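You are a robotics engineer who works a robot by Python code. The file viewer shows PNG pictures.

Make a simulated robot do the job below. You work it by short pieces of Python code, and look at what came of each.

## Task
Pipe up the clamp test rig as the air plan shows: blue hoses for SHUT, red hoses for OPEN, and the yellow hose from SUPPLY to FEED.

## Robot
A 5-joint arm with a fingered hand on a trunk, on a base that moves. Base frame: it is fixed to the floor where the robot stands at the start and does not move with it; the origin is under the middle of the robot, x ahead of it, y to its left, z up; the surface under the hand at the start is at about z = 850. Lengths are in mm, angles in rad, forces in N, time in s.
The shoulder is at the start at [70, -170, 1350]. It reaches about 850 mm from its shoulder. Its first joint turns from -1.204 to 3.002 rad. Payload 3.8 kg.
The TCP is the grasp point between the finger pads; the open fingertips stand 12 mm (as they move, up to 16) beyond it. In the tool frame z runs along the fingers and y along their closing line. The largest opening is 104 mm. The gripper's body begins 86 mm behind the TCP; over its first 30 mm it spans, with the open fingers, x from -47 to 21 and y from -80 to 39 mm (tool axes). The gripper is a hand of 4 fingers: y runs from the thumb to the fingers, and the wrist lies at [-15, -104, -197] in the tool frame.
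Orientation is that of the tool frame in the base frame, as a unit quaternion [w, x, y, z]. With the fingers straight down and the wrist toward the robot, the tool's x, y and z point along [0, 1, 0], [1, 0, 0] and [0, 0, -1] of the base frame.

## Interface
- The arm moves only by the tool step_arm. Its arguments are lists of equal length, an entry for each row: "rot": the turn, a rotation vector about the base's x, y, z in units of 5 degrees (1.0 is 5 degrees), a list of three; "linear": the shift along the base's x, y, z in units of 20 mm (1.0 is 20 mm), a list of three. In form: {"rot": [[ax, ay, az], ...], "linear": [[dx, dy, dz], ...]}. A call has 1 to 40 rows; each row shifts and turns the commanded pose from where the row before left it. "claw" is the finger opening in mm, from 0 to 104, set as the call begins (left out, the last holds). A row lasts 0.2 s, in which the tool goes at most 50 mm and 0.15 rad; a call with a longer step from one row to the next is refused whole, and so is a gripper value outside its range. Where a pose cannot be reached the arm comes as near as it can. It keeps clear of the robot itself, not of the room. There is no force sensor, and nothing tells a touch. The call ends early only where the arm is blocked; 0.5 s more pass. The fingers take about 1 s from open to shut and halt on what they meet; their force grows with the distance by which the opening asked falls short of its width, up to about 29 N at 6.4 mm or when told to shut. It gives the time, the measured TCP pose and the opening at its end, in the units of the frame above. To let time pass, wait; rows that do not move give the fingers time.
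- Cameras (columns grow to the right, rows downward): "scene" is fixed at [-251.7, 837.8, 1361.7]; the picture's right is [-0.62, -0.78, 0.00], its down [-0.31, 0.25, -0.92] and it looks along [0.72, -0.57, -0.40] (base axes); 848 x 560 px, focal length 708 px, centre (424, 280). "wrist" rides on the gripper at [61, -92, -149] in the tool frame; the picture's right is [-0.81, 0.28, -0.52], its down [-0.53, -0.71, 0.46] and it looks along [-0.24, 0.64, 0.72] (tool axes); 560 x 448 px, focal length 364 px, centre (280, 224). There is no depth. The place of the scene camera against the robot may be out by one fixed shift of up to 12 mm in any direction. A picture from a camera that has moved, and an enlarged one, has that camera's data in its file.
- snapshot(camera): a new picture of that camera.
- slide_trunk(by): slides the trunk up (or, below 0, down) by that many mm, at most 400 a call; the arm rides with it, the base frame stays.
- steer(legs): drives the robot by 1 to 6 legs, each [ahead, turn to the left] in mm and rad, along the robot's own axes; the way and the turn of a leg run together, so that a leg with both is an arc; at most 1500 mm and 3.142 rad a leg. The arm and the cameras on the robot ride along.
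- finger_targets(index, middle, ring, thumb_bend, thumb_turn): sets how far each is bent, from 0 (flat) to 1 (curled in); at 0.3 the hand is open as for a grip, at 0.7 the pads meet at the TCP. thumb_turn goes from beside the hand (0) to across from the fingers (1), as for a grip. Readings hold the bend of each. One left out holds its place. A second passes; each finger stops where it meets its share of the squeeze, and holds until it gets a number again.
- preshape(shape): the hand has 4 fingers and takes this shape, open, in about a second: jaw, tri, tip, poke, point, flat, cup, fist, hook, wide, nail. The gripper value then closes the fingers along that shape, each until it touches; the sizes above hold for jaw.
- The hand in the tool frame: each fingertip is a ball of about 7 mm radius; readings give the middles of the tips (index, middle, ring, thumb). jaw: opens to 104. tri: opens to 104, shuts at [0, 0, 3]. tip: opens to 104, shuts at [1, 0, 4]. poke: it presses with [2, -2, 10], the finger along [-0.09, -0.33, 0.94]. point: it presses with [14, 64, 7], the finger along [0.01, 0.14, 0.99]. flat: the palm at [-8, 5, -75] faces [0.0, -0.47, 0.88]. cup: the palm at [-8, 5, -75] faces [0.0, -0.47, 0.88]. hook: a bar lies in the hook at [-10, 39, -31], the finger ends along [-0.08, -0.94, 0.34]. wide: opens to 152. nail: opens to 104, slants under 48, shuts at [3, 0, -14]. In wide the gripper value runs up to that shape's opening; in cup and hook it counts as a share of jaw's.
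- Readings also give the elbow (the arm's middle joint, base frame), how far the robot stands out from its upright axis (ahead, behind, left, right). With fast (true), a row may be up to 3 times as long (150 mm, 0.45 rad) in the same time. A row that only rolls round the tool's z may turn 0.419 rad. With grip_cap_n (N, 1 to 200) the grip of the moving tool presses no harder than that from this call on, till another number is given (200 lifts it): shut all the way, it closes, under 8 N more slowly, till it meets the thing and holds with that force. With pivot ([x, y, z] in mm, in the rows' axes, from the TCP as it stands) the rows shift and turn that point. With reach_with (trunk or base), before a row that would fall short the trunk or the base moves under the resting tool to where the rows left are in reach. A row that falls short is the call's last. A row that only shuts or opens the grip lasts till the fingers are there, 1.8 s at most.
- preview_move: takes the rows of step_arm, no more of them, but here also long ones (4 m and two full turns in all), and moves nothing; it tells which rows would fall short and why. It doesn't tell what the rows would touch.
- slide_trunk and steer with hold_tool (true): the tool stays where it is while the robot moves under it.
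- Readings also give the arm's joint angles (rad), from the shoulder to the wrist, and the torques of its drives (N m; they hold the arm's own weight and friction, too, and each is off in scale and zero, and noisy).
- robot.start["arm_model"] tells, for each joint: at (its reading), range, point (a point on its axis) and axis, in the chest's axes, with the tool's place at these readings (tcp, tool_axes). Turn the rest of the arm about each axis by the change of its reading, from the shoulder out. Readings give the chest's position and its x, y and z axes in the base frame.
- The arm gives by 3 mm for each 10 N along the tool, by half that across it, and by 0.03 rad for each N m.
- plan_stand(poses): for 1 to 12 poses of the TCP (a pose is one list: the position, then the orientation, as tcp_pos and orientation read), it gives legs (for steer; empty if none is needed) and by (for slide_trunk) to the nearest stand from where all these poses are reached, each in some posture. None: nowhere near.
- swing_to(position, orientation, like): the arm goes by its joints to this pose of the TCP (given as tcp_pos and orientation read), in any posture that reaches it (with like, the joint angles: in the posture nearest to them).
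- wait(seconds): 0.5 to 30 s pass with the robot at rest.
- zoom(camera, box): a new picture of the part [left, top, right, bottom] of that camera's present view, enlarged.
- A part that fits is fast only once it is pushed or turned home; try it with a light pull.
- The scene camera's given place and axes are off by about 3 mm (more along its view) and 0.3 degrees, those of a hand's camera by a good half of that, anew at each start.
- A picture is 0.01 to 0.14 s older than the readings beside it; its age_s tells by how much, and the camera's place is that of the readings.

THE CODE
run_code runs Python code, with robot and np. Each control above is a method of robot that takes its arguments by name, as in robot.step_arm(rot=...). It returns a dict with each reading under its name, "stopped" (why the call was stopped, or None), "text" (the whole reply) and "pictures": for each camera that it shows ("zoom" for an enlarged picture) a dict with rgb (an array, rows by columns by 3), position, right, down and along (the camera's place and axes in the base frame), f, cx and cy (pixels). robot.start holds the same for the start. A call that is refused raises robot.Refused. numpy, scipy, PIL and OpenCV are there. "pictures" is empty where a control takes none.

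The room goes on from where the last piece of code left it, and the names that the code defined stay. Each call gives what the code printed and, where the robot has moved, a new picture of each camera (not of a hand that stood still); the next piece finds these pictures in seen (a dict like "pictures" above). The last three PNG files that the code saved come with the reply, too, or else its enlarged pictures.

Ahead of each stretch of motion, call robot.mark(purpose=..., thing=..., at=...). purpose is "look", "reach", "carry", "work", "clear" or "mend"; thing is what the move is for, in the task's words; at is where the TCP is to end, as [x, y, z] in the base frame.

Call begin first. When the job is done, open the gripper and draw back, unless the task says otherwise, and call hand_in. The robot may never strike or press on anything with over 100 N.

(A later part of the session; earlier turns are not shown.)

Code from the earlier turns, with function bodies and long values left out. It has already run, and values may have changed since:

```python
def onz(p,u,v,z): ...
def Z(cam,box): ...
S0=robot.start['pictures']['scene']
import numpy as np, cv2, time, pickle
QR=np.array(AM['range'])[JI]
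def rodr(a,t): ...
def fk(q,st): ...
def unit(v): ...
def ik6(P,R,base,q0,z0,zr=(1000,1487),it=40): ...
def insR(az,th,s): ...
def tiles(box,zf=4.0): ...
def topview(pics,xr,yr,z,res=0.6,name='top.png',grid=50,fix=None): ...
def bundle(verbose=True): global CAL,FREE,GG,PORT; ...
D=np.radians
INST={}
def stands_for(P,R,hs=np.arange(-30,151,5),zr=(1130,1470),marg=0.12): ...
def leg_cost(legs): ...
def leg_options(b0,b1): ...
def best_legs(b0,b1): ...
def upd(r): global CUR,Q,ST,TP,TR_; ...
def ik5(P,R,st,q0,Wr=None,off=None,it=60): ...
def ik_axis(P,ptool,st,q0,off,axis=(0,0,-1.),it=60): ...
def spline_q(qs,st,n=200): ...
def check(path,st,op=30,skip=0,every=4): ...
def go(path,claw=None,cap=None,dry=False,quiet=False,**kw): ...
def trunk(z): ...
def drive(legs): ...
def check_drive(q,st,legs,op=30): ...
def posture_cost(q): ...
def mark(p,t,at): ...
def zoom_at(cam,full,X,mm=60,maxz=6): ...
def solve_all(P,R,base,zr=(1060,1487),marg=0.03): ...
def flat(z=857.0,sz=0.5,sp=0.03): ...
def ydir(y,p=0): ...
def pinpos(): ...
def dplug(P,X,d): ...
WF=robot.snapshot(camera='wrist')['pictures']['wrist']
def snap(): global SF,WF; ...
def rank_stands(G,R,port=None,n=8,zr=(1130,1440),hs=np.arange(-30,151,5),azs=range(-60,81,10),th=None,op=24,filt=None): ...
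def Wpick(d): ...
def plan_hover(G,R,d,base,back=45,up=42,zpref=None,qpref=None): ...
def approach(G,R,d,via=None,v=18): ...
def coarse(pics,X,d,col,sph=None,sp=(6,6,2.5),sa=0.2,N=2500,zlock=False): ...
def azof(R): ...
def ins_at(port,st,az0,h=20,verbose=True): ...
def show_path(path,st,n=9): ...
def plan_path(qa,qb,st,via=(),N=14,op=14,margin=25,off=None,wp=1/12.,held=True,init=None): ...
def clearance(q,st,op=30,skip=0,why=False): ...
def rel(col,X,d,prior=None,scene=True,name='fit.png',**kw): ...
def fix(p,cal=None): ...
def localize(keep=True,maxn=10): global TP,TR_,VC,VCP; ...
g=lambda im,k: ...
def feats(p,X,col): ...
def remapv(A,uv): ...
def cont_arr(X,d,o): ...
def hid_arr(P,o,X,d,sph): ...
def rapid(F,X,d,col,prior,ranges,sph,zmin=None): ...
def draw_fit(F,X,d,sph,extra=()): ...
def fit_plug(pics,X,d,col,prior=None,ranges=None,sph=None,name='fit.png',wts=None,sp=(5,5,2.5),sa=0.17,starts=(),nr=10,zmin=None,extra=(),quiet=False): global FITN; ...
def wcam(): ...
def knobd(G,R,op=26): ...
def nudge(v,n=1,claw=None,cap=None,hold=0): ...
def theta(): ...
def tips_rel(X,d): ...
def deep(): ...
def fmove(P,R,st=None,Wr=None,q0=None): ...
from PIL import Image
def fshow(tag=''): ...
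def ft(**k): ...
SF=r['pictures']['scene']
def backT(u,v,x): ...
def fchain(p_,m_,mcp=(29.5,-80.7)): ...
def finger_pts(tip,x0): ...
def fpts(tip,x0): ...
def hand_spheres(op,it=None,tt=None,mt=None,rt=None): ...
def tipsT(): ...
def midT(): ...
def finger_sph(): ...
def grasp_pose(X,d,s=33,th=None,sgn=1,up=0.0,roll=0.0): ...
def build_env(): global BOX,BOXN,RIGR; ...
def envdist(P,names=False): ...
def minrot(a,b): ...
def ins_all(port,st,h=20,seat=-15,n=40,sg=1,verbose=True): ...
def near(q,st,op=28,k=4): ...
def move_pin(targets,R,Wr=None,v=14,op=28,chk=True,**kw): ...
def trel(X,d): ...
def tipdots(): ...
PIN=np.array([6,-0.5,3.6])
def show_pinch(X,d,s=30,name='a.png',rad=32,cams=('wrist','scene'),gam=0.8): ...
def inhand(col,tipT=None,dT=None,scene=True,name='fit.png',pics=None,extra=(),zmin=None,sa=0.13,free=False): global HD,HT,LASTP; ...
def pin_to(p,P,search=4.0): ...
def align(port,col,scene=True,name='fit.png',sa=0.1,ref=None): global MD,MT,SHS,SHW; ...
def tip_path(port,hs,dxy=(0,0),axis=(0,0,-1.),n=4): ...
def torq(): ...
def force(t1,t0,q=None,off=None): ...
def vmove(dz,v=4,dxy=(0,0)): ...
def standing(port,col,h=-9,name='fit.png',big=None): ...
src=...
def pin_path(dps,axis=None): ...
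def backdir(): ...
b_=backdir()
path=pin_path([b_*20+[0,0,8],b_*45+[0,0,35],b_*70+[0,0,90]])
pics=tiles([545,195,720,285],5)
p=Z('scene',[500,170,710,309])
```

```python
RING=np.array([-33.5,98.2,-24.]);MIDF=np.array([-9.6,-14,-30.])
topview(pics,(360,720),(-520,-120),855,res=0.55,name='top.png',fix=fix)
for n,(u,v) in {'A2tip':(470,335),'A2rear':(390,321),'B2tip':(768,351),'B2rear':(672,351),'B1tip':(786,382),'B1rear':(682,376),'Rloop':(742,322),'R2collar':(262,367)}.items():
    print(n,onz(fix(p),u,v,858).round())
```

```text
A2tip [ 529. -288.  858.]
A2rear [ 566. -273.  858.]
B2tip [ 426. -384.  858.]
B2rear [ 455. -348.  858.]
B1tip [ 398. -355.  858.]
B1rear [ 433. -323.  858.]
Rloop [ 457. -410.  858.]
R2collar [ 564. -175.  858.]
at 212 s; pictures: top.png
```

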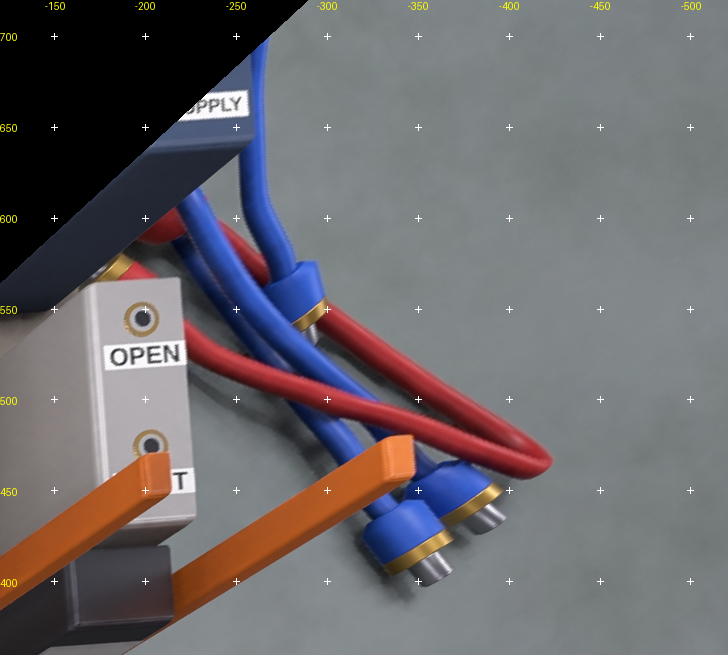

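```python
TH=D(35);RO=D(4)
XR=np.array([572,-158,858.]);dR=ydir(D(65)) if False else np.array([np.cos(D(65)),np.sin(D(65)),0])
for yaw in (50,65,80,95):
    dd=np.array([np.cos(D(yaw)),np.sin(D(yaw)),0]);G,R=grasp_pose(XR,dd,32,TH,1,1,RO)
    for q,z in solve_all(G-R@PIN,R,ST[:3],(1100,1487),0.05): print(yaw,round(z),q.round(2),near(q,np.r_[ST[:3],z]))
G,R=grasp_pose(XR,dR,32,TH,1,1,RO)
HD=np.array([np.cos(D(46)),0,np.sin(D(46))]);HT=PIN+HD*30
SS=rank_stands(G,R,None,6,zr=(1130,1470))
RING=np.array([-25,-7,-16.])
for z in (1200,1230,1260,1300): ins_all('V4O',np.r_[ST[:3],z])
RING=np.array([-33.5,98.2,-24.])
```

```text
80 1480 [-0.47  0.69  0.87  0.45  1.61] [('ttip', 'table', -0.8), ('itip', 'table', 2.3), ('rtip', 'table', 6.3), ('idip', 'table', 12.4)]
95 1397 [-0.69  0.95  1.11  0.51  1.72] [('ttip', 'table', -0.8), ('itip', 'table', 2.3), ('rtip', 'table', 6.3), ('idip', 'table', 12.4)]
0 0.62 [-29.7, 7.32, 0.52, 1421.61] [-0.34, 0.68, 1.33, -0.19, 1.66] [[-98.02, -0.11]] (6.4, 'rtip', 'table') []
1 0.78 [-80.03, -33.18, 0.61, 1322.38] [-0.46, 0.97, 1.63, -0.47, 2.01] [[-162.46, -0.03]] (6.4, 'rtip', 'table') []
2 0.85 [26.38, 45.2, 0.44, 1439.51] [-0.4, 0.65, 1.33, -0.1, 1.59] [[-30.32, -0.1], [0.0, -0.11]] (6.4, 'rtip', 'table') []
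3 1.0 [-117.31, -70.9, 0.7, 1467.69] [-0.04, 0.59, 0.85, -0.06, 1.59] [[-214.96, 0.04]] (6.4, 'rtip', 'table') []
4 1.06 [-151.4, -112.5, 0.79, 1401.24] [-0.16, 0.73, 1.15, -0.32, 1.8] [[-267.91, 0.12]] (6.4, 'rtip', 'table') []
5 1.07 [130.65, 98.92, 0.26, 1423.51] [-0.58, 0.69, 1.51, -0.04, 1.54] [[0.0, -0.05], [87.73, -0.34]] (6.4, 'rtip', 'table') []
 z 1200 az -41 -> -39 [ 0.21  0.54  2.46 -1.87 -0.35] seat 0.0 0.0 (-51.7, 'fa', 'lever4', 'self', 142, 'ua')
 z 1200 az 78 -> 70 [-0.69  2.05  1.55  1.19 -0.03] seat 0.0 0.0 (-0.8, 'ipip', 'plugV4S', 'self', 238, 'ua')
 z 1230 az -39 -> -36 [ 0.1   0.55  2.44 -1.73 -0.32] seat 0.0 0.0 (-35.0, 'fa', 'lever4', 'self', 145, 'ua')
 z 1230 az 71 -> 61 [-0.71  1.98  1.61  1.04 -0.  ] seat 0.0 0.0 (-2.9, 'ipip', 'plugV4S', 'self', 245, 'ua')
 z 1260 az -37 -> -33 [-0.    0.57  2.4  -1.58 -0.3 ] seat 0.0 0.0 (-12.3, 'fa', 'lever4', 'self', 147, 'ua')
 z 1260 az -28 -> -31 [-0.92  2.39  2.41 -1.23  1.6 ] seat 0.0 0.0 (5.5, 'tmcp', 'plugV4S', 'self', 179, 'wrist')
 z 1260 az -8 -> 2 [-0.61  1.69  2.37 -0.77  0.66] seat 0.0 0.0 (19.2, 'tmcp', 'plugV4S', 'self', 231, 'wrist')
 z 1260 az 62 -> 48 [-0.72  1.9   1.69  0.85  0.04] seat 0.0 0.0 (-3.1, 'ipip', 'plugV4S', 'self', 252, 'ua')
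 z 1300 az -33 -> -29 [-0.12  0.58  2.34 -1.38 -0.29] seat 0.0 0.0 (5.5, 'tmcp', 'plugV4S', 'self', 146, 'ua')
 z 1300 az -31 -> -29 [-1.1   2.53  2.34 -1.31  1.81] seat 53.3 7.1 (47.5, 'tmcp', 'plugV4S', 'self', 195, 'ua')
 z 1300 az 4 -> 29 [-0.63  1.54  2.23 -0.46  0.38] seat 9.5 0.8 (3.1, 'ipip', 'plugV4S', 'self', 258, 'ua')
 z 1300 az 45 -> 18 [-0.73  1.75  1.82  0.5   0.11] seat 8.9 0.7 (7.1, 'ipip', 'plugV4S', 'self', 258, 'ua')
at 212 s; pictures: none, as the robot has not moved
```

```python
def feas(P,yaw,th,ro=4,hs=np.arange(-120,241,6),marg=0.1,zr=(1100,1480),sgn=1):
    dd=np.array([np.cos(D(yaw)),np.sin(D(yaw)),0]);G,R=grasp_pose(np.array(P,float)+dd*32,dd,32,D(th),sgn,1,D(ro))
    return stands_for(G-R@PIN,R,hs,zr,marg)
print(QR.round(2).tolist())
for P in ((430,-340,858),(540,-280,858),(480,480,858),(570,430,858),(330,-200,858)):
    print(P)
    for th in (10,22,35):
        out=[]
        for yaw in range(-180,-19,20):
            S_=feas(P,yaw,th);out.append(f"{yaw}:{len(S_)}"+(f"({np.degrees(S_[:,2].min()):.0f},{np.degrees(S_[:,2].max()):.0f})" if len(S_) else ''))
        print('  ',th,' '.join(out))
```

```text
[[-1.15, 2.97], [-0.4, 2.57], [0.03, 2.51], [-2.01, 2.01], [-3.0, 3.0]]
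(430, -340, 858)
   10 -180:1563(-18,138) -160:978(0,132) -140:500(-30,132) -120:149(-18,126) -100:1(96,96) -80:82(-6,12) -60:331(-6,30) -40:976(-12,48) -20:2257(-18,72)
   22 -180:1157(-6,132) -160:649(12,126) -140:229(30,126) -120:16(-6,114) -100:6(-6,12) -80:109(-6,30) -60:500(-6,48) -40:1419(-12,60) -20:3214(-18,78)
   35 -180:851(0,120) -160:382(18,120) -140:66(36,114) -120:2(0,0) -100:10(6,24) -80:49(0,42) -60:369(-6,60) -40:1280(-12,78) -20:3325(-18,96)
(540, -280, 858)
   10 -180:1044(-6,120) -160:626(0,108) -140:193(24,96) -120:6(42,54) -100:0 -80:27(0,12) -60:159(0,30) -40:527(0,48) -20:1323(-6,66)
   22 -180:725(-6,102) -160:307(12,96) -140:34(30,90) -120:0 -100:2(12,12) -80:30(6,30) -60:213(0,42) -40:790(0,60) -20:2005(-6,78)
   35 -180:417(0,96) -160:94(18,84) -140:1(36,36) -120:0 -100:2(18,18) -80:15(24,42) -60:153(6,54) -40:734(0,72) -20:2000(-6,90)
(480, 480, 858)
   10 -180:967(36,126) -160:1003(36,126) -140:755(36,126) -120:412(42,120) -100:114(60,108) -80:5(84,90) -60:11(6,42) -40:40(0,48) -20:121(-6,72)
   22 -180:964(36,120) -160:847(42,120) -140:489(42,120) -120:175(54,114) -100:21(72,96) -80:4(6,12) -60:39(0,18) -40:107(-6,18) -20:174(-12,78)
   35 -180:905(42,120) -160:638(48,120) -140:259(48,114) -120:48(60,108) -100:0 -80:15(6,24) -60:105(0,60) -40:252(-6,78) -20:380(-18,96)
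(570, 430, 858)
   10 -180:656(36,120) -160:660(42,114) -140:397(42,114) -120:153(42,108) -100:15(60,96) -80:0 -60:0 -40:2(48,48) -20:72(54,72)
   22 -180:643(42,108) -160:469(48,114) -140:196(48,108) -120:27(54,102) -100:0 -80:0 -60:0 -40:7(6,60) -20:98(0,78)
   35 -180:533(48,108) -160:290(48,108) -140:64(54,108) -120:0 -100:0 -80:0 -60:0 -40:33(0,78) -20:83(-6,90)
(330, -200, 858)
   10 -180:2550(-18,144) -160:1855(-48,138) -140:1219(-36,132) -120:592(-18,126) -100:153(-12,120) -80:65(-12,90) -60:274(-12,42) -40:916(-12,48) -20:2287(-18,72)
   22 -180:2115(-6,138) -160:1459(-42,126) -140:784(-24,126) -120:258(-12,120) -100:30(12,96) -80:37(-6,36) -60:349(-6,54) -40:1161(-12,72) -20:2782(-18,90)
   35 -180:1762(0,132) -160:1075(-30,132) -140:443(-12,120) -120:84(-6,108) -100:15(0,24) -80:67(12,42) -60:356(6,60) -40:1345(-12,78) -20:2875(-24,114)
at 212 s; pictures: none, as the robot has not moved
```

```python
dd=np.array([np.cos(D(75)),np.sin(D(75)),0]);G,R=grasp_pose(XR,dd,32,TH,1,1,RO)
st=np.r_[ST[:3],1470]
qh,e,er=ik5(np.array([520,-275,1010.]),R,st,np.array([-0.47,0.69,0.87,0.45,1.61]),None,PIN);print(qh.round(2),e,er.round(),near(qh,st))
path=plan_path(Q,qh,st,via=[[490,-100,1085]],op=30,held=False);check(path,st,30);print([fk(q,st)[0].round().tolist() for q in path[::33]])
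mark('reach','red hose plug (right pile)',fk(qh,st)[0])
trunk(1470);go(path)
snap();topview([WF],(380,760),(-480,-100),857,res=0.5,name='top.png',fix=fix)
```

```text
[-0.79  1.04  0.74  1.18  2.06] 0.22016162797078648 [-19.  -9. -22.] [('rtip', 'table', 124.0), ('rdip', 'table', 133.0), ('rpip', 'table', 145.2), ('itip', 'table', 149.3)]
path: min clear (88.4, 'itip', 'plugV4S') at 0.24 self 100 z 1007.0 1091.0 len 396.0
[[501.0, 50.0, 1091.0], [506.0, 17.0, 1059.0], [505.0, -26.0, 1038.0], [502.0, -108.0, 1074.0], [501.0, -176.0, 1072.0], [509.0, -228.0, 1043.0], [521.0, -280.0, 1008.0]]
t 213.5 stopped None tcp [501.3, 50.7, 1090.1] op 34.9 st [51.9, 62.4, 0.649, 1470.9] q [-0.48, 0.48, 2.49, -1.23, -0.48] model-meas [-0.2, -0.6, 0.9] 0.16
t 220.8 stopped None tcp [520.1, -281.2, 1008.5] op 34.9 st [52.1, 62.3, 0.649, 1470.6] q [-0.79, 1.03, 0.74, 1.18, 2.06] model-meas [0.5, -0.1, -0.4] 0.03
   joints allow a turn about the tool's z of : [0.0, 0.0]
   rows 34 end err [-1.2, -0.1, 2.6] [0.16, 0.15, 0.09]
at 221 s; pictures: scene, wrist, top.png
```

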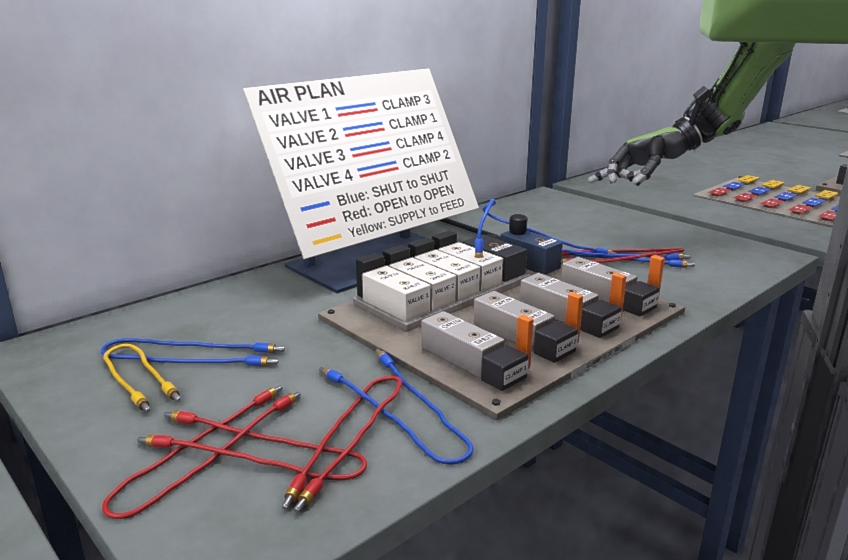

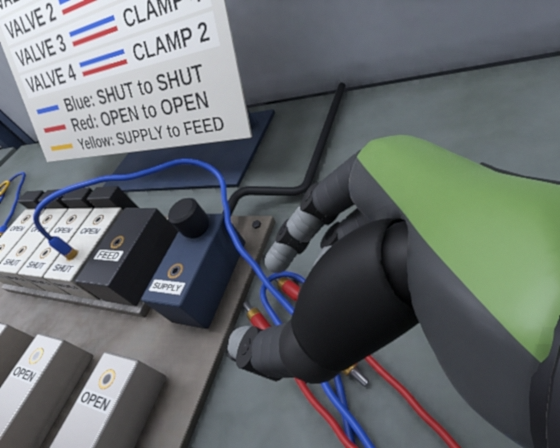

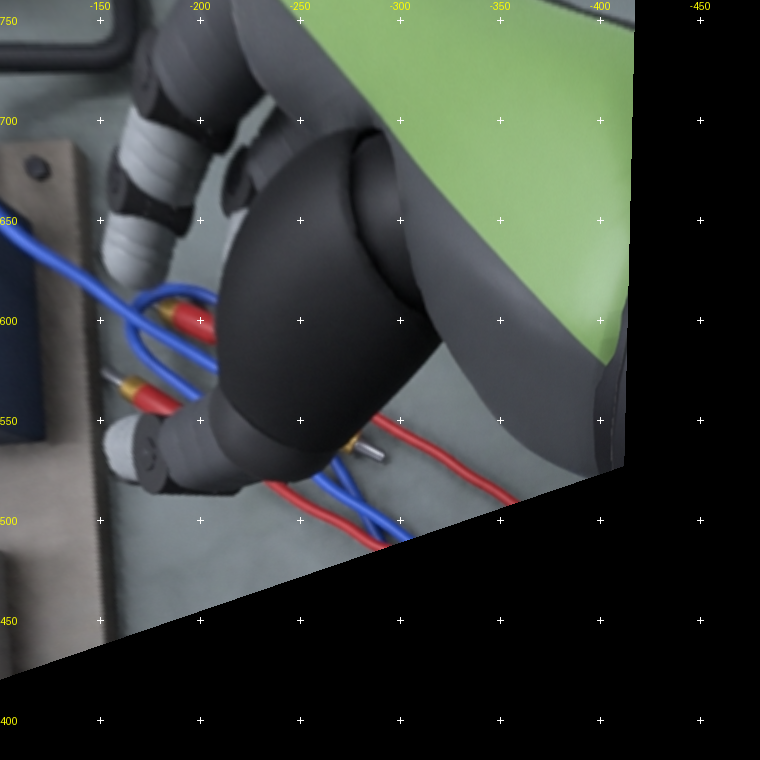

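```python
pw=Z('wrist',[215,250,355,362]);Image.fromarray(g(pw['rgb'],0.7)).save('a.png')
pw2=Z('wrist',[280,336,420,448]);Image.fromarray(g(pw2['rgb'],0.7)).save('b.png')
ps=Z('scene',[480,185,630,284]);Image.fromarray(g(ps['rgb'],0.7)).save('c.png')
```

```text
at 221 s; pictures: a.png, b.png, c.png
```

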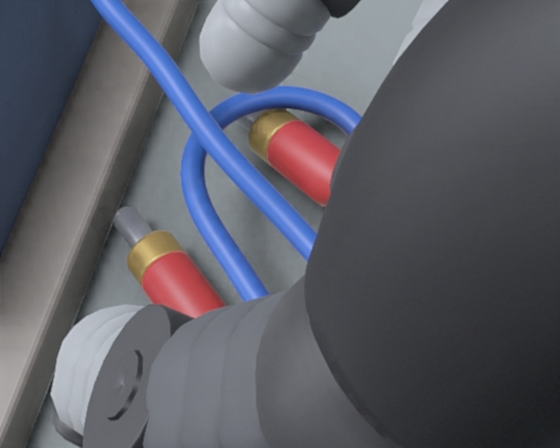

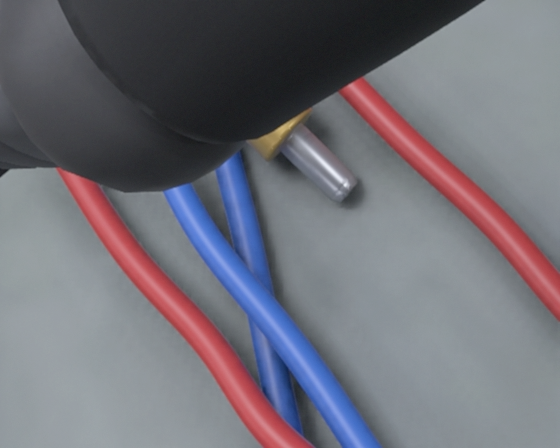

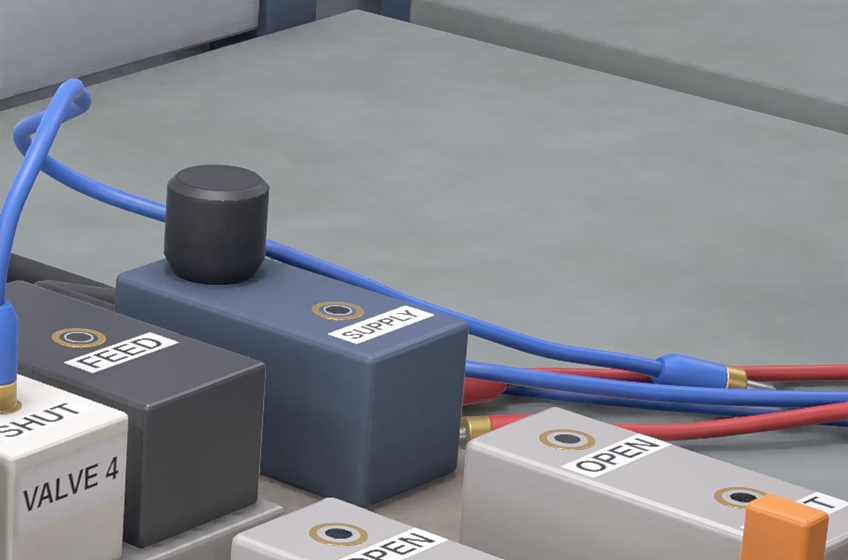

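```python
def dirv(yaw,pitch=0): return np.array([np.cos(D(yaw))*np.cos(D(pitch)),np.sin(D(yaw))*np.cos(D(pitch)),np.sin(D(pitch))])
def tri2(p1,uv1,p2,uv2):
    f1,f2=fix(p1),fix(p2);A=np.zeros((3,3));b=np.zeros(3)
    for f,(u,v) in ((f1,uv1),(f2,uv2)):
        dd=unit(f['along']+f['right']*(u-f['cx'])/f['f']+f['down']*(v-f['cy'])/f['f']);M=np.eye(3)-np.outer(dd,dd);A+=M;b+=M@f['position']
    return np.linalg.solve(A,b)
c=tri2(pw2,(283,132),ps,(738,378));print(c,onz(fix(pw2),345,190,855))
pics=[zoom_at('wrist',WF,c,90),zoom_at('scene',SF,c,90)]
d0=dirv(-125,-8);XA2,dA2=fit_plug(pics,c+d0*18,d0,'blue',None,None,finger_sph(),'fit.png',sp=(3,3,2),sa=0.15)
c=np.array([565,-170,858.]);pics=[zoom_at('wrist',WF,c,90),zoom_at('scene',SF,c,90)]
XR,dR=fit_plug(pics,[575,-151,858],dirv(60),'red',flat(858),None,finger_sph(),'fit2.png',sp=(3,3,1),sa=0.12)
```

```text
[ 537.18 -278.07  861.2 ] [ 531.96 -290.46  855.  ]
fit n [2, 43] err 0.06 tip [515.5, -273.5, 861.3] yaw -123.4 pitch -14.4
fit n [57, 2] err 0.07 tip [574.5, -153.5, 857.6] yaw 56.6 pitch 0.3
at 221 s; pictures: fit.png, fit2.png
```

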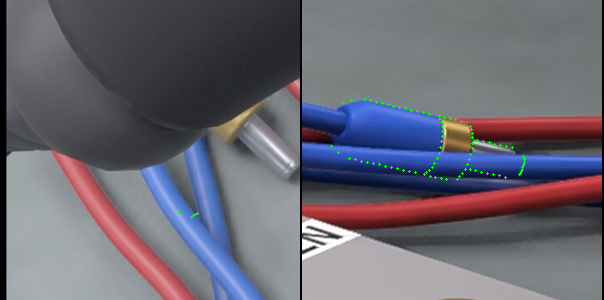

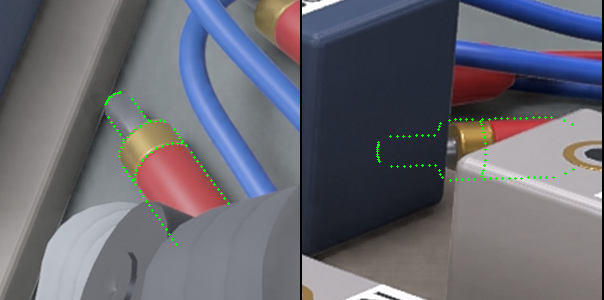

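```python
c=np.array([537.2,-278.1,861.2]);pics=[pw2,zoom_at('scene',SF,c,90)]
tipp=onz(fix(pw2),343,189,856);d0=unit(tipp-c);print(tipp,d0)
XA2,dA2=fit_plug(pics,tipp,unit(d0+dirv(-120,-14)),'blue',lambda X,d:list((X-d*17.5-c)/1.5),None,None,'fit.png',sp=(1,1,1),sa=0.08)
def gpose(X,d,s=32,th=35,roll=4,skew=0,up=0.0):
    """skew>0: the plug's tip lies toward the thumb"""
    G,R=grasp_pose(X,d,s,D(th),1,up,D(roll));n=R@np.array([np.sin(D(th)),0,-np.cos(D(th))])
    return G,rodr(n,-D(skew))@R
for th in (35,42):
  for ro in (0,8,16):
    for sk in (10,20,28):
        G,R=gpose(XA2,dA2,32,th,ro,sk);S_=stands_for(G-R@PIN,R,np.arange(-40,151,5),(1100,1480),0.1)
        print(th,ro,sk,(R.T@dA2).round(2),len(S_),(np.degrees(S_[:,2].min()).round(),np.degrees(S_[:,2].max()).round()) if len(S_) else '')
```

```text
[ 531.8  -290.31  856.  ] [-0.38 -0.85 -0.36]
fit n [22, 41] err 0.06 tip [530.4, -292.6, 852.7] yaw -119.9 pitch -15.2
35 0 10 [ 0.81 -0.17  0.56] 5 (np.float64(40.0), np.float64(45.0))
35 0 20 [ 0.77 -0.34  0.54] 63 (np.float64(30.0), np.float64(90.0))
35 0 28 [ 0.72 -0.47  0.51] 169 (np.float64(20.0), np.float64(90.0))
35 8 10 [ 0.81 -0.17  0.56] 6 (np.float64(35.0), np.float64(45.0))
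35 8 20 [ 0.77 -0.34  0.54] 57 (np.float64(25.0), np.float64(85.0))
35 8 28 [ 0.72 -0.47  0.51] 122 (np.float64(20.0), np.float64(85.0))
35 16 10 [ 0.81 -0.17  0.56] 3 (np.float64(35.0), np.float64(40.0))
35 16 20 [ 0.77 -0.34  0.54] 24 (np.float64(25.0), np.float64(70.0))
35 16 28 [ 0.72 -0.47  0.51] 56 (np.float64(25.0), np.float64(75.0))
42 0 10 [ 0.73 -0.17  0.66] 0 
42 0 20 [ 0.7  -0.34  0.63] 15 (np.float64(35.0), np.float64(55.0))
42 0 28 [ 0.66 -0.47  0.59] 66 (np.float64(25.0), np.float64(85.0))
42 8 10 [ 0.73 -0.17  0.66] 0 
42 8 20 [ 0.7  -0.34  0.63] 8 (np.float64(30.0), np.float64(50.0))
42 8 28 [ 0.66 -0.47  0.59] 37 (np.float64(25.0), np.float64(80.0))
42 16 10 [ 0.73 -0.17  0.66] 0 
42 16 20 [ 0.7  -0.34  0.63] 1 (np.float64(40.0), np.float64(40.0))
42 16 28 [ 0.66 -0.47  0.59] 9 (np.float64(40.0), np.float64(65.0))
at 221 s; pictures: fit.png
```

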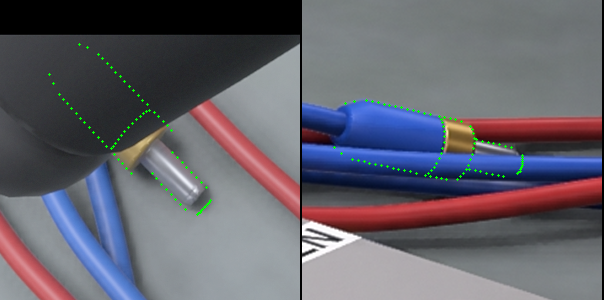

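```python
src='''
RFLAT=np.array([-33.5,98.2,-24.]);RSHUT=np.array([-25,-7.5,-16.]);MIDF=np.array([-9.6,-14,-30.])
ND=np.array([np.cos(D(46)),0,np.sin(D(46))])
def dirv(yaw,pitch=0): return np.array([np.cos(D(yaw))*np.cos(D(pitch)),np.sin(D(yaw))*np.cos(D(pitch)),np.sin(D(pitch))])
def gpose(X,d,s=32,th=35,roll=4,skew=0,up=0.0):
    """skew>0: the plug's tip lies toward the thumb"""
    G,R=grasp_pose(X,d,s,D(th),1,up,D(roll));n=R@np.array([np.sin(D(th)),0,-np.cos(D(th))])
    return G,rodr(n,-D(skew))@R
def stroke_ok(q,st,port,hd=None):
    """the whole stroke at this trunk height: hover, stop, shoulder press"""
    hd=ND if hd is None else hd;P=PORT[port];azs=[];worst=(99,);q0=q
    for hs in ((30,42,58),(20,12)):
        q=q0
        for h in hs:
            q,e,a=ik_axis(P+[0,0,h],hd,st,q,PIN,it=30)
            if e>0.1 or a>0.1 or np.minimum(q-QR[:,0],QR[:,1]-q).min()<0.08: return None
            azs.append(azof(fk(q,st)[1]))
            if h in (20,42): worst=min(worst,clearance(q,st,12,2,True),key=lambda c:c[0])
    return worst,max(azs)-min(azs)
def ins_from(base,port,azs,hd=None,zr=(1130,1470),minc=1):
    global RING
    keep=RING;RING=RSHUT;out=[];th=D(46) if hd is None else np.arctan2(hd[2],hd[0])
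    for az in azs:
        R=insR(D(az),th,1)
        for q,z in solve_all(PORT[port]+[0,0,30]-R@PIN,R,base,zr,0.12):
            o=stroke_ok(q,np.r_[base[:3],z],port,hd)
            if o and o[0][0]>minc and o[0][4]>20 and o[1]<25: out.append((az,z,q,o))
    RING=keep;return out
def diverse(S,c,n,dp=45,dh=0.15):
    out=[]
    for i in np.argsort(c):
        if all(np.hypot(*(S[i,:2]-S[j,:2]))>dp or abs(S[i,2]-S[j,2])>dh for j in out): out.append(i)
        if len(out)>=n:break
    return out
def drive_cost(b0,s): return leg_cost(leg_options(b0,s)[0]) if np.hypot(*(s[:2]-b0[:2]))>12 or abs(s[2]-b0[2])>0.03 else 0
def pick_stands(G,R,port=None,azs=(),n=8,hs=np.arange(-40,141,5),zr=(1130,1440),marg=0.14,bias=None):
    S=stands_for(G-R@PIN,R,hs,zr,marg)
    if not len(S): print('no stand');return S
    c=np.array([drive_cost(ST,s)+abs(s[3]-ST[3])/800+posture_cost(s[4:])+(bias(s) if bias else 0) for s in S]);out=[]
    for i in diverse(S,c,n):
        s=S[i];L=best_legs(ST,s);cl=clearance(s[4:],s[:4],28,2,True)
        if L is None or cl[4]<15: continue
        io=ins_from(s[:3],port,azs) if port else [];out.append(s)
        print(len(out)-1,round(c[i],2),s[:4].round(2).tolist(),s[4:].round(2).tolist(),np.round(L,2).tolist(),cl[:3],[(a,round(z),round(o[0][0]),round(o[1])) for a,z,q,o in io])
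    return np.array(out)
def ins_stands(port,azs,b0=None,n=8,hs=np.arange(-60,141,5),zr=(1150,1440),marg=0.2,hd=None,bias=None,show=True):
    global RING
    b0=ST if b0 is None else b0;A=[];th=D(46) if hd is None else np.arctan2(hd[2],hd[0])
    for az in azs:
        R=insR(D(az),th,1);S=stands_for(PORT[port]+[0,0,30]-R@PIN,R,hs,zr,marg);A.append(np.c_[S,np.full(len(S),az)])
    S=np.vstack(A)
    if not len(S): print('no stand');return S
    pre=np.hypot(S[:,0]-b0[0],S[:,1]-b0[1])/350+np.abs(S[:,2]-b0[2])/0.9;S=S[np.argsort(pre)[:4000]]
    c=np.array([drive_cost(b0,s)+abs(s[3]-b0[3])/1500+posture_cost(s[4:9])+(bias(s) if bias else 0) for s in S]);out=[];keep=RING;RING=RSHUT
    for i in diverse(S,c,4*n):
        s=S[i];L=best_legs(b0,s);o=stroke_ok(s[4:9],s[:4],port,hd)
        if L is None or o is None or o[0][4]<20 or o[0][0]<0 or o[1]>22: continue
        out.append(s)
        if show: print(len(out)-1,round(c[i],2),'az',s[9],s[:4].round(2).tolist(),s[4:9].round(2).tolist(),np.round(L,2).tolist(),o[0][:3],round(o[1]))
        if len(out)>=n:break
    RING=keep;return np.array(out)
'''
open('lib37.py','w').write(src);exec(src);RING=RFLAT
XA2=XA2+[0.2,0.5,0.6]
G,R=gpose(XA2,dA2,32,34,3,24)
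SS=pick_stands(G,R,'C2S',range(-40,61,10),10)
SI=ins_stands('C2S',range(-30,41,10),SS[0])
```

```text
0 3.89 [-57.78, -418.79, 1.31, 1141.73] [-1.0, 1.81, 0.85, 1.58, 1.24] [[0.0, 0.73], [-493.59, -0.07]] (15.4, 'tip_', 'table') []
1 3.96 [-51.18, -359.17, 1.13, 1130.87] [-1.0, 1.93, 0.97, 1.55, 1.21] [[0.0, 0.88], [-436.73, -0.39]] (15.4, 'tip_', 'table') []
2 4.23 [-64.09, -465.79, 1.48, 1144.36] [-1.0, 1.67, 0.67, 1.67, 1.27] [[0.0, 0.58], [-542.23, 0.26]] (15.4, 'tip_', 'table') [(10, 1181, 9, 1)]
3 4.23 [-23.99, -304.37, 0.96, 1134.76] [-1.0, 2.05, 1.15, 1.46, 1.16] [[0.0, 0.72], [-374.49, 0.0], [0.0, -0.41]] (15.4, 'tip_', 'table') [(20, 1321, 14, 1)]
0 0.58 az 20.0 [-57.61, -416.61, 1.13, 1314.33] [0.44, -0.04, 1.51, -0.99, -1.06] [[0.0, -0.17]] (13.9, 'tmcp', 'lever2') 0
1 0.74 az 20.0 [-102.83, -565.88, 1.22, 1182.68] [1.04, 0.04, 0.85, -0.93, -0.99] [[-153.87, -0.07]] (14.0, 'tmcp', 'lever2') 0
2 0.76 az 20.0 [-35.03, -313.36, 1.4, 1426.19] [-0.1, 0.35, 1.75, -0.73, -0.58] [[107.88, 0.08]] (14.1, 'tmcp', 'lever2') 2
3 0.77 az 20.0 [-74.53, -464.66, 1.13, 1430.89] [0.62, -0.04, 0.79, -0.45, -1.05] [[-48.9, -0.17]] (13.9, 'tmcp', 'lever2') 0
4 0.91 az 20.0 [-10.06, -253.04, 1.31, 1398.87] [-0.22, 0.28, 1.99, -0.83, -0.68] [[172.49, 0.0]] (14.1, 'tmcp', 'lever2') 1
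5 0.98 az 20.0 [-34.38, -366.24, 1.13, 1340.23] [0.26, -0.04, 1.69, -0.99, -1.06] [[0.0, -0.14], [57.52, -0.03]] (13.9, 'tmcp', 'lever2') 0
6 0.98 az 10.0 [-65.28, -446.18, 1.57, 1293.97] [0.26, 0.54, 1.69, -1.15, -0.36] [[-28.4, 0.0], [0.0, 0.27]] (9.3, 'tmcp', 'lever2') 3
7 0.99 az 20.0 [-82.96, -515.92, 1.22, 1283.86] [0.74, 0.04, 1.09, -0.87, -0.98] [[-100.35, 0.0], [0.0, -0.1]] (14.0, 'tmcp', 'lever2') 0
at 221 s; pictures: none, as the robot has not moved
```

```python
for th,sk in ((34,32),(30,32),(34,40)):
    G,R=gpose(XA2,dA2,32,th,3,sk);print(th,sk,(R.T@dA2).round(2),R[:,1].round(2))
    SS=pick_stands(G,R,'C2S',range(-30,51,10),7,marg=0.1)
```

```text
34 32 [ 0.7  -0.53  0.47] [-0.48  0.86  0.18]
0 3.54 [-70.31, -405.58, 1.31, 1133.79] [-0.94, 1.73, 0.79, 1.61, 1.33] [[0.0, 0.67], [-483.63, 0.0]] (14.3, 'tip_', 'table') []
1 3.66 [-67.3, -310.01, 1.13, 1134.52] [-1.0, 1.81, 0.85, 1.63, 1.23] [[0.0, 0.74], [-392.03, -0.25]] (14.3, 'tip_', 'table') []
2 3.69 [-44.25, -361.75, 1.13, 1140.73] [-0.94, 1.85, 1.03, 1.47, 1.3] [[0.0, 0.91], [-438.16, -0.43]] (14.2, 'tip_', 'table') []
3 3.83 [-66.83, -460.75, 1.48, 1154.11] [-0.94, 1.6, 0.67, 1.63, 1.34] [[0.0, 0.56], [-538.07, 0.27]] (14.3, 'tip_', 'table') [(10, 1205, 9, 1)]
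4 3.95 [-41.44, -261.8, 0.96, 1134.82] [-1.0, 1.94, 1.03, 1.54, 1.19] [[0.0, 0.64], [-337.33, 0.0], [0.0, -0.33]] (14.2, 'tip_', 'table') []
5 4.01 [-81.57, -354.71, 1.31, 1137.43] [-1.0, 1.68, 0.67, 1.72, 1.25] [[0.0, 0.56], [-438.08, 0.1]] (14.3, 'tip_', 'table') [(10, 1266, 9, 2)]
30 32 [ 0.73 -0.53  0.42] [-0.48  0.86  0.18]
0 3.43 [-77.97, -373.62, 1.22, 1138.3] [-0.94, 1.77, 0.85, 1.55, 1.26] [[0.0, 0.69], [-455.18, -0.12]] (14.8, 'tip_', 'table') []
1 3.45 [-64.18, -454.21, 1.31, 1136.48] [-0.88, 1.77, 0.91, 1.45, 1.36] [[0.0, 0.74], [-529.58, -0.08]] (14.8, 'tip_', 'table') []
2 3.56 [-83.51, -296.07, 1.13, 1136.12] [-1.0, 1.78, 0.79, 1.64, 1.17] [[0.0, 0.63], [-383.52, -0.15]] (14.8, 'tip_', 'table') [(10, 1227, 9, 1)]
3 3.63 [-69.45, -508.96, 1.48, 1144.5] [-0.88, 1.65, 0.73, 1.52, 1.38] [[0.0, 0.59], [-585.51, 0.24]] (14.8, 'tip_', 'table') []
4 3.69 [-55.21, -408.8, 1.4, 1208.61] [-1.0, 1.58, 0.85, 1.44, 1.19] [[0.0, 0.65], [-483.36, 0.1]] (14.8, 'tip_', 'table') []
5 3.71 [-46.3, -328.71, 1.05, 1146.59] [-0.94, 1.89, 1.09, 1.41, 1.23] [[0.0, 0.95], [-408.4, -0.55]] (14.8, 'tip_', 'table') []
6 3.72 [-58.72, -248.68, 0.96, 1136.48] [-1.0, 1.91, 0.97, 1.55, 1.14] [[0.0, 0.85], [-334.14, -0.54]] (14.8, 'tip_', 'table') []
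34 40 [ 0.64 -0.64  0.43] [-0.36  0.91  0.21]
0 3.27 [-65.76, -414.45, 1.31, 1150.21] [-0.88, 1.66, 0.85, 1.5, 1.42] [[0.0, 0.68], [-491.1, 0.0]] (13.1, 'tip_', 'table') []
1 3.29 [-69.32, -304.86, 1.13, 1137.99] [-0.94, 1.74, 0.85, 1.6, 1.32] [[0.0, 0.72], [-387.6, -0.23]] (13.1, 'tip_', 'table') []
2 3.34 [-59.15, -351.83, 1.13, 1130.56] [-0.88, 1.78, 0.97, 1.49, 1.4] [[0.0, 0.83], [-430.98, -0.35]] (13.1, 'tip_', 'table') []
3 3.41 [-75.66, -359.59, 1.31, 1158.61] [-0.94, 1.6, 0.73, 1.62, 1.33] [[0.0, 0.6], [-440.89, 0.06]] (13.1, 'tip_', 'table') [(10, 1234, 9, 1)]
4 3.48 [-61.45, -470.28, 1.48, 1176.14] [-0.88, 1.53, 0.73, 1.51, 1.42] [[0.0, 0.59], [-545.92, 0.25]] (13.1, 'tip_', 'table') [(10, 1151, 2, 1)]
5 3.48 [-60.6, -240.02, 1.05, 1144.65] [-1.0, 1.75, 0.85, 1.64, 1.23] [[0.0, 0.73], [-324.15, -0.33]] (13.1, 'tip_', 'table') []
6 3.63 [-63.09, -416.18, 1.48, 1196.73] [-0.94, 1.46, 0.67, 1.58, 1.33] [[0.0, 0.54], [-493.98, 0.3]] (13.1, 'tip_', 'table') [(10, 1262, 9, 2), (30, 1160, 19, 12)]
at 221 s; pictures: none, as the robot has not moved
```

```python
G,R=gpose(XA2,dA2,32,32,-1,28);print(R[:,1].round(2))
SS=pick_stands(G,R,'C2S',range(-10,41,10),8,marg=0.12,hs=np.arange(55,90,2.5))
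```

```text
[-0.54  0.84  0.11]
0 3.67 [-70.08, -439.46, 1.27, 1131.01] [-0.94, 1.87, 0.91, 1.45, 1.33] [[0.0, 0.75], [-516.8, -0.13]] (17.3, 'tip_', 'table') []
1 3.72 [-64.42, -492.35, 1.4, 1145.75] [-0.94, 1.78, 0.85, 1.44, 1.36] [[0.0, 0.68], [-566.86, 0.07]] (17.3, 'tip_', 'table') [(20, 1447, 14, 1)]
2 3.73 [-84.06, -361.46, 1.18, 1133.67] [-1.0, 1.87, 0.85, 1.54, 1.23] [[0.0, 0.69], [-445.6, -0.16]] (17.3, 'tip_', 'table') []
3 3.81 [-48.81, -398.98, 1.13, 1141.02] [-0.94, 1.95, 1.09, 1.35, 1.3] [[0.0, 0.71], [-472.19, 0.0], [0.0, -0.22]] (17.3, 'tip_', 'table') [(20, 1343, 14, 0)]
4 3.92 [-43.44, -343.82, 1.0, 1130.47] [-0.94, 2.03, 1.15, 1.36, 1.26] [[0.0, 0.69], [-417.2, 0.0], [0.0, -0.34]] (17.3, 'tip_', 'table') [(20, 1308, 14, 1)]
5 3.93 [-60.64, -287.37, 0.96, 1130.67] [-1.0, 2.02, 1.03, 1.47, 1.18] [[0.0, 0.91], [-372.92, -0.6]] (17.3, 'tip_', 'table') []
6 4.08 [-86.61, -447.76, 1.44, 1152.69] [-1.0, 1.68, 0.67, 1.59, 1.28] [[0.0, 0.52], [-530.18, 0.27]] (17.4, 'tip_', 'table') [(10, 1248, 9, 2)]
at 221 s; pictures: none, as the robot has not moved
```

```python
src='''
def hover_q(G,R,d,st,qg,back=45,up=45):
    dh=unit([d[0],d[1],0]);qh,e,er=ik5(G-dh*back+[0,0,up],R,st,qg,None,PIN);return qh
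def exact(G,R,base,q0,z0):
    """nearest exact posture and trunk height from this base, else the nearest in orientation"""
    q,z,e=ik6(G-R@PIN,R,base,q0,z0)
    if e<1e-3 and np.all(q>QR[:,0]+0.05) and np.all(q<QR[:,1]-0.05) and abs(z-z0)<90 and 1105<z<1484: return q,z,np.zeros(3)
    best=None
    for z in np.clip(z0+np.arange(-60,61,6),1105,1484):
        q,e,er=ik5(G,R,np.r_[base[:3],z],q0,None,PIN,it=25);c=e*3+np.linalg.norm(er)+posture_cost(q)
        if best is None or c<best[0]: best=(c,q,z,er)
    return best[1:]
'''
open('lib38.py','w').write(src);exec(src)
s=SS[2];legs=best_legs(ST,s);qh=hover_q(G,R,dA2,s[:4],s[4:],50,55);print(qh.round(2),near(qh,s[:4]))
path=spline_q([Q,qh],ST);check(path,ST,30);check_drive(qh,ST,legs)
mark('reach','free plug of blue hose A',fk(qh,s[:4])[0])
go(path);drive(legs)
qg,zg,er=exact(G,R,ST,s[4:],s[3]);print(qg.round(2),zg,er)
print(fk(Q,np.r_[ST[:3],zg])[0],near(Q,np.r_[ST[:3],zg]))
```

```text
[-0.92  1.97  0.78  1.56  1.34] [('rtip', 'SUPb', 14.7), ('rdip', 'SUPb', 25.3), ('rpip', 'knob', 35.0), ('rprox', 'knob', 47.7)]
path: min clear (124.6, 'rtip', 'table') at 0.0 self 220 z 1008.0 1256.0 len 345.0
drive: arm clear 66 base clear 54.0 end [ -84.06 -361.46    1.18] tcp [ 695. -147. 1256.] [ 680.  311. 1256.] [ 576. -218. 1256.]
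t 225.1 stopped None tcp [695.1, -146.4, 1253.9] op 34.9 st [52.1, 62.5, 0.649, 1470.6] q [-0.92, 1.97, 0.78, 1.56, 1.34] model-meas [-0.1, -0.7, 1.8] 0.11
   joints allow a turn about the tool's z of : [0.0, 0.0]
   rows 19 end err [0.9, 0.8, -2.1] [-0.19, 0.04, -0.0]
t 229.8 stopped None tcp [576.8, -215.5, 1254.1] op 34.9 st [-84.6, -355.3, 1.172, 1470.8] q [-0.92, 1.97, 0.78, 1.56, 1.34] model-meas [0.6, 0.8, 1.7] 0.11
[-1.01  1.87  0.85  1.55  1.22] 1134.632568868999 [0. 0. 0.]
[ 577.38 -214.75  919.6 ] [('rtip', 'SUPb', 15.8), ('rdip', 'SUPb', 26.5), ('rpip', 'knob', 32.6), ('rprox', 'knob', 45.6)]
at 230 s; pictures: scene, wrist
```

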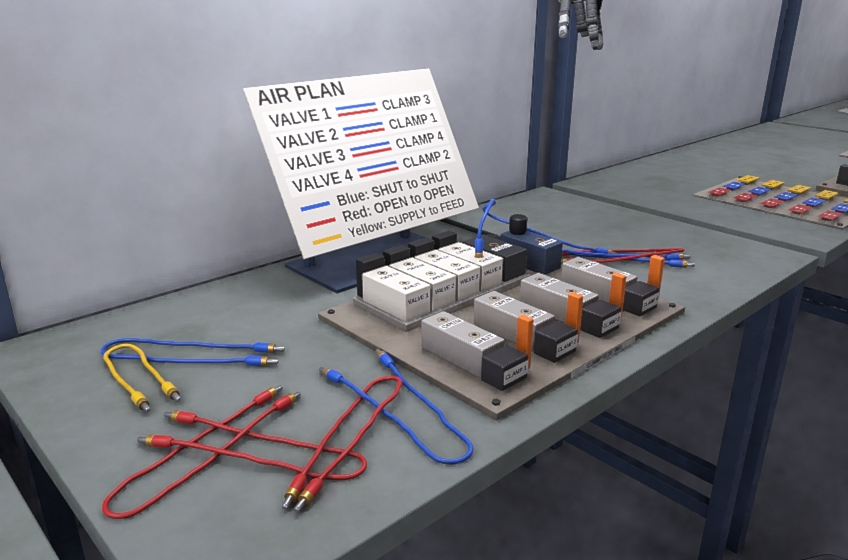

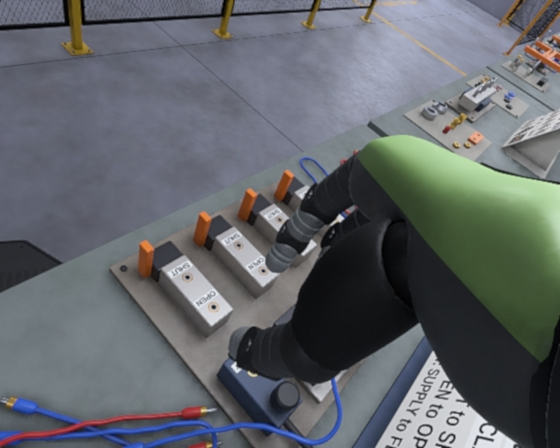

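```python
trunk(zg)
src='''
def look_plug(col,X,d,prior=None,scene=True,sp=(3,3,2),sa=0.1,name='fit.png',mm=85):
    c=X-d*20;pics=[p for p in (zoom_at('wrist',wcam(),c,mm),zoom_at('scene',S0,c,90) if scene else None) if p is not None]
    global LASTP;LASTP=pics
    X,d=fit_plug(pics,X,d,col,prior,None,finger_sph(),name,sp=sp,sa=sa,extra=tipdots());trel(X,d);return X,d
'''
open('lib39.py','w').write(src);exec(src)
X1,d1=look_plug('blue',XA2,dA2)
```

```text
t 234.0 stopped None tcp [576.1, -217.2, 919.7] op 34.9 st [-86.9, -357.4, 1.172, 1136.8] q [-0.92, 1.97, 0.79, 1.55, 1.34] model-meas [-0.7, 0.8, 0.1] 0.1
fit n [52, 34] err 0.06 tip [529.9, -292.3, 852.7] yaw -117.0 pitch -16.3
  theta 31.0 side -31.4 {'i': [109.4, 13.0, 38.8], 'm': [116.2, -35.4, 59.5], 'r': [189.4, 51.4, 42.0], 't': [82.8, -29.6, 39.1]} op 34.9
at 234 s; pictures: scene, wrist, fit.png
```

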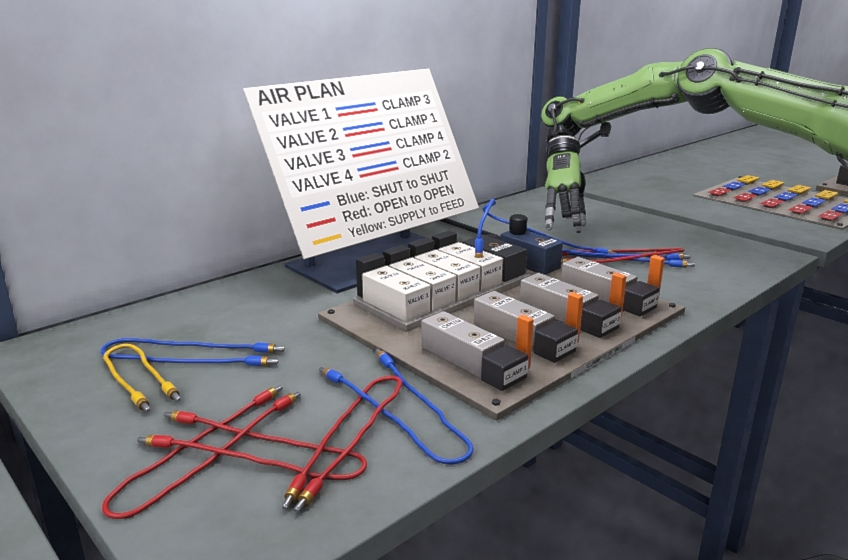

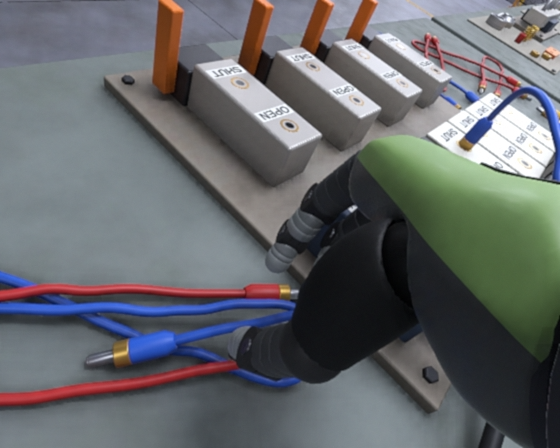

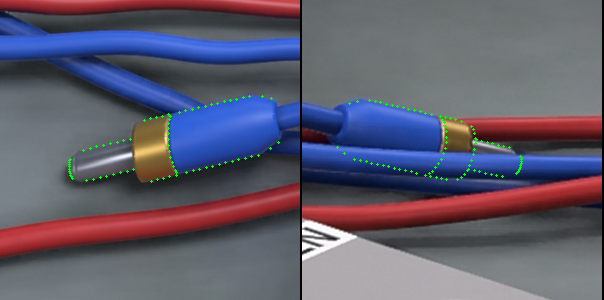

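```python
XA2,dA2=X1,d1;PIN=np.array([3.2,0,3.6])
G,R=gpose(XA2,dA2,33,32,-3,29,up=-0.3);print(G,R[:,1].round(2))
upd(robot.finger_targets(index=0.615,thumb_bend=0.62,thumb_turn=1.0));fshow()
move_pin([G+[2,3,20],G],R,Wr=Wpick(dA2),v=16)
X1,d1=look_plug('blue',XA2,dA2,sp=(2,2,1.5),sa=0.08);trel(XA2,dA2)
show_pinch(X1,d1,33)
```

```text
[ 544.25 -264.12  861.61] [-0.56  0.82  0.09]
 t 234.9 fingers op 23.0 bend [0.61, 0.86, 0.0, 0.62, 1.0] [[5.6, 19.3, 4.0], [-9.6, -14.0, -30.0], [-33.5, 98.2, -24.0], [0.2, -18.6, 2.2]] 
end err 0.1 [ 2.6 -1.9 -0.6] [('ttip', 'table', 2.7), ('itip', 'table', 5.9), ('rtip', 'plate', 14.0)]
path: min clear (-4.7, 'rtip', 'SUPb') at 0.28 self 240 z 864.0 919.0 len 81.0
t 236.8 stopped None tcp [548.8, -260.4, 867.4] op 22.9 st [-87.2, -358.6, 1.172, 1131.0] q [-1.04, 1.92, 0.83, 1.58, 1.23] model-meas [-0.7, -0.4, -1.4] 0.1
   joints allow a turn about the tool's z of : [0.0, 0.0]
   rows 8 end err [0.9, 1.4, 3.5] [0.03, 0.19, 0.41]
fit n [36, 21] err 0.2 tip [530.4, -292.1, 852.6] yaw -117.1 pitch -16.5
  theta 36.0 side -28.0 {'i': [42.3, 18.0, 3.6], 'm': [55.1, -26.5, 22.2], 'r': [121.8, 65.1, 3.4], 't': [29.2, -18.0, 1.9]} op 22.9
  theta 35.7 side -28.1 {'i': [42.7, 17.7, 3.6], 'm': [55.4, -26.9, 22.4], 'r': [122.3, 64.6, 3.6], 't': [29.7, -18.3, 1.9]} op 22.9
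at 238 s; pictures: scene, wrist, fit.png, a.png
```

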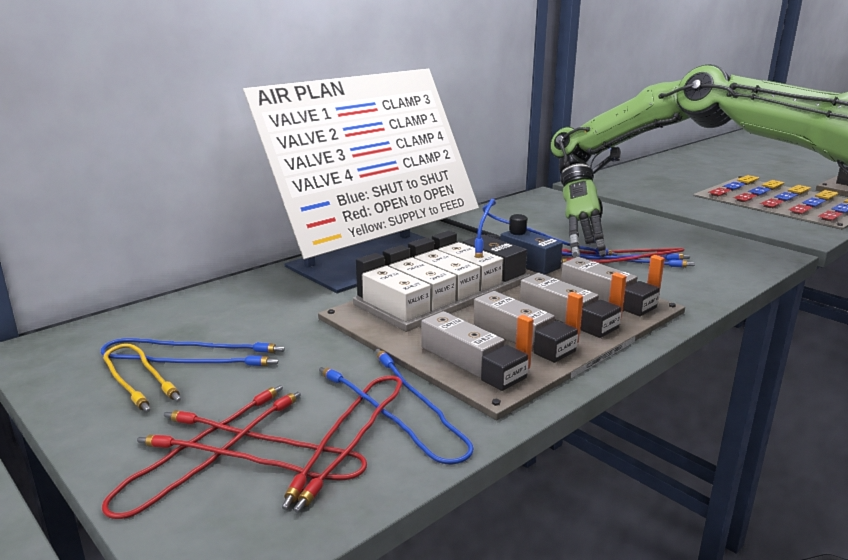

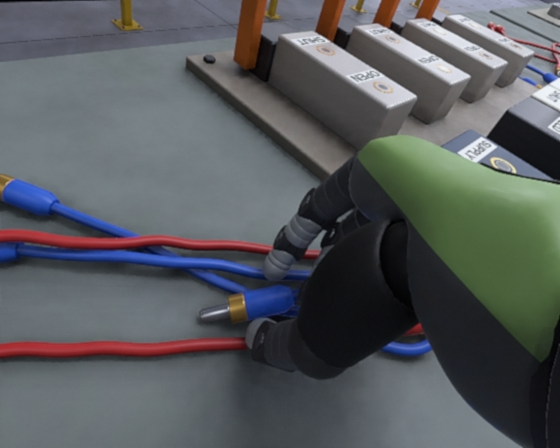

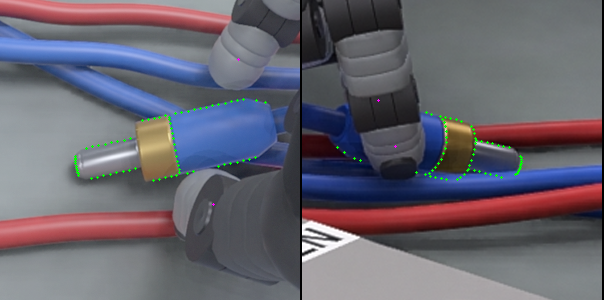

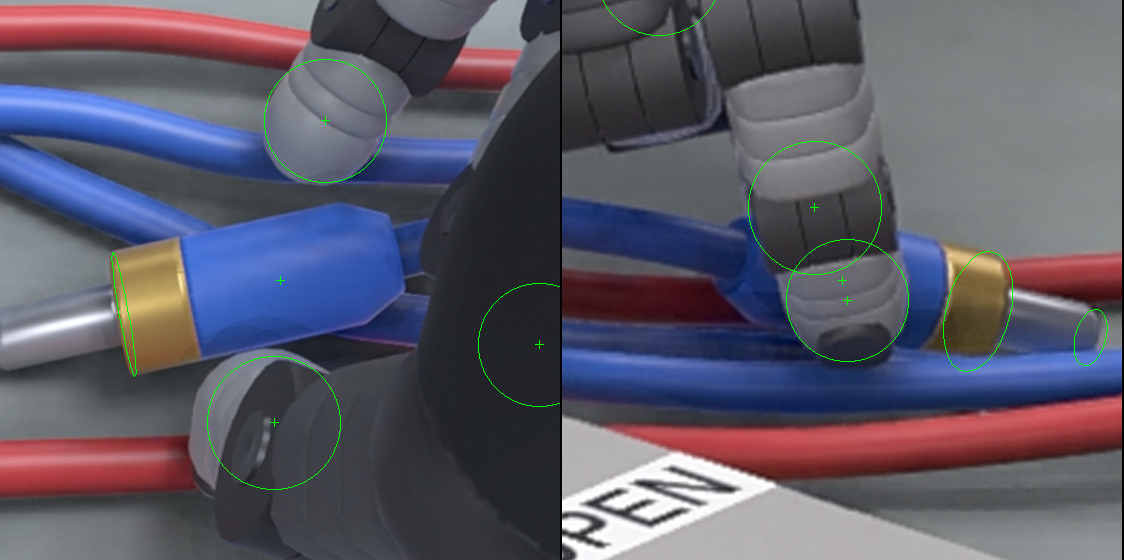

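```python
print(torq())
nA=TR_@np.array([np.sin(D(35)),0,-np.cos(D(35))]);nA=unit(nA-dA2*(nA@dA2))
move_pin([pinpos()-nA*3.2+dA2*4.0],TR_,Wr=Wpick(dA2),v=5);print(torq())
X1,d1=look_plug('blue',XA2,dA2,sp=(2,2,1.5),sa=0.08);trel(XA2,dA2)
show_pinch(X1,d1,33)
```

```text
[ 4.34  9.59 -2.21  0.3   0.  ]
end err 0.0 [ 0.1 -0.1 -0. ] [('ttip', 'table', 0.6), ('itip', 'table', 3.9), ('rtip', 'plate', 13.9)]
path: min clear (0.6, 'ttip', 'table') at 1.0 self 244 z 862.0 866.0 len 5.0
t 239.0 stopped None tcp [549.0, -260.3, 865.7] op 21.5 st [-87.4, -358.4, 1.172, 1131.0] q [-1.04, 1.92, 0.82, 1.58, 1.23] model-meas [-0.0, -2.2, -1.1] 0.14
   joints allow a turn about the tool's z of : [0.0, 0.0]
   rows 2 end err [1.4, 2.8, 2.5] [0.02, -0.24, 0.1]
[ 1.67  6.82 -0.28  0.11 -0.2 ]
fit n [36, 26] err 0.15 tip [531.0, -292.8, 852.3] yaw -117.0 pitch -16.6
  theta 36.0 side -28.0 {'i': [42.4, 18.8, 2.2], 'm': [55.3, -25.7, 20.7], 'r': [122.0, 65.8, 1.8], 't': [30.1, -15.4, 0.5]} op 21.5
  theta 35.7 side -28.0 {'i': [42.4, 17.6, 1.9], 'm': [55.1, -26.9, 20.7], 'r': [121.9, 64.7, 1.9], 't': [30.1, -16.6, 0.3]} op 21.5
at 239 s; pictures: scene, wrist, fit.png, a.png
```

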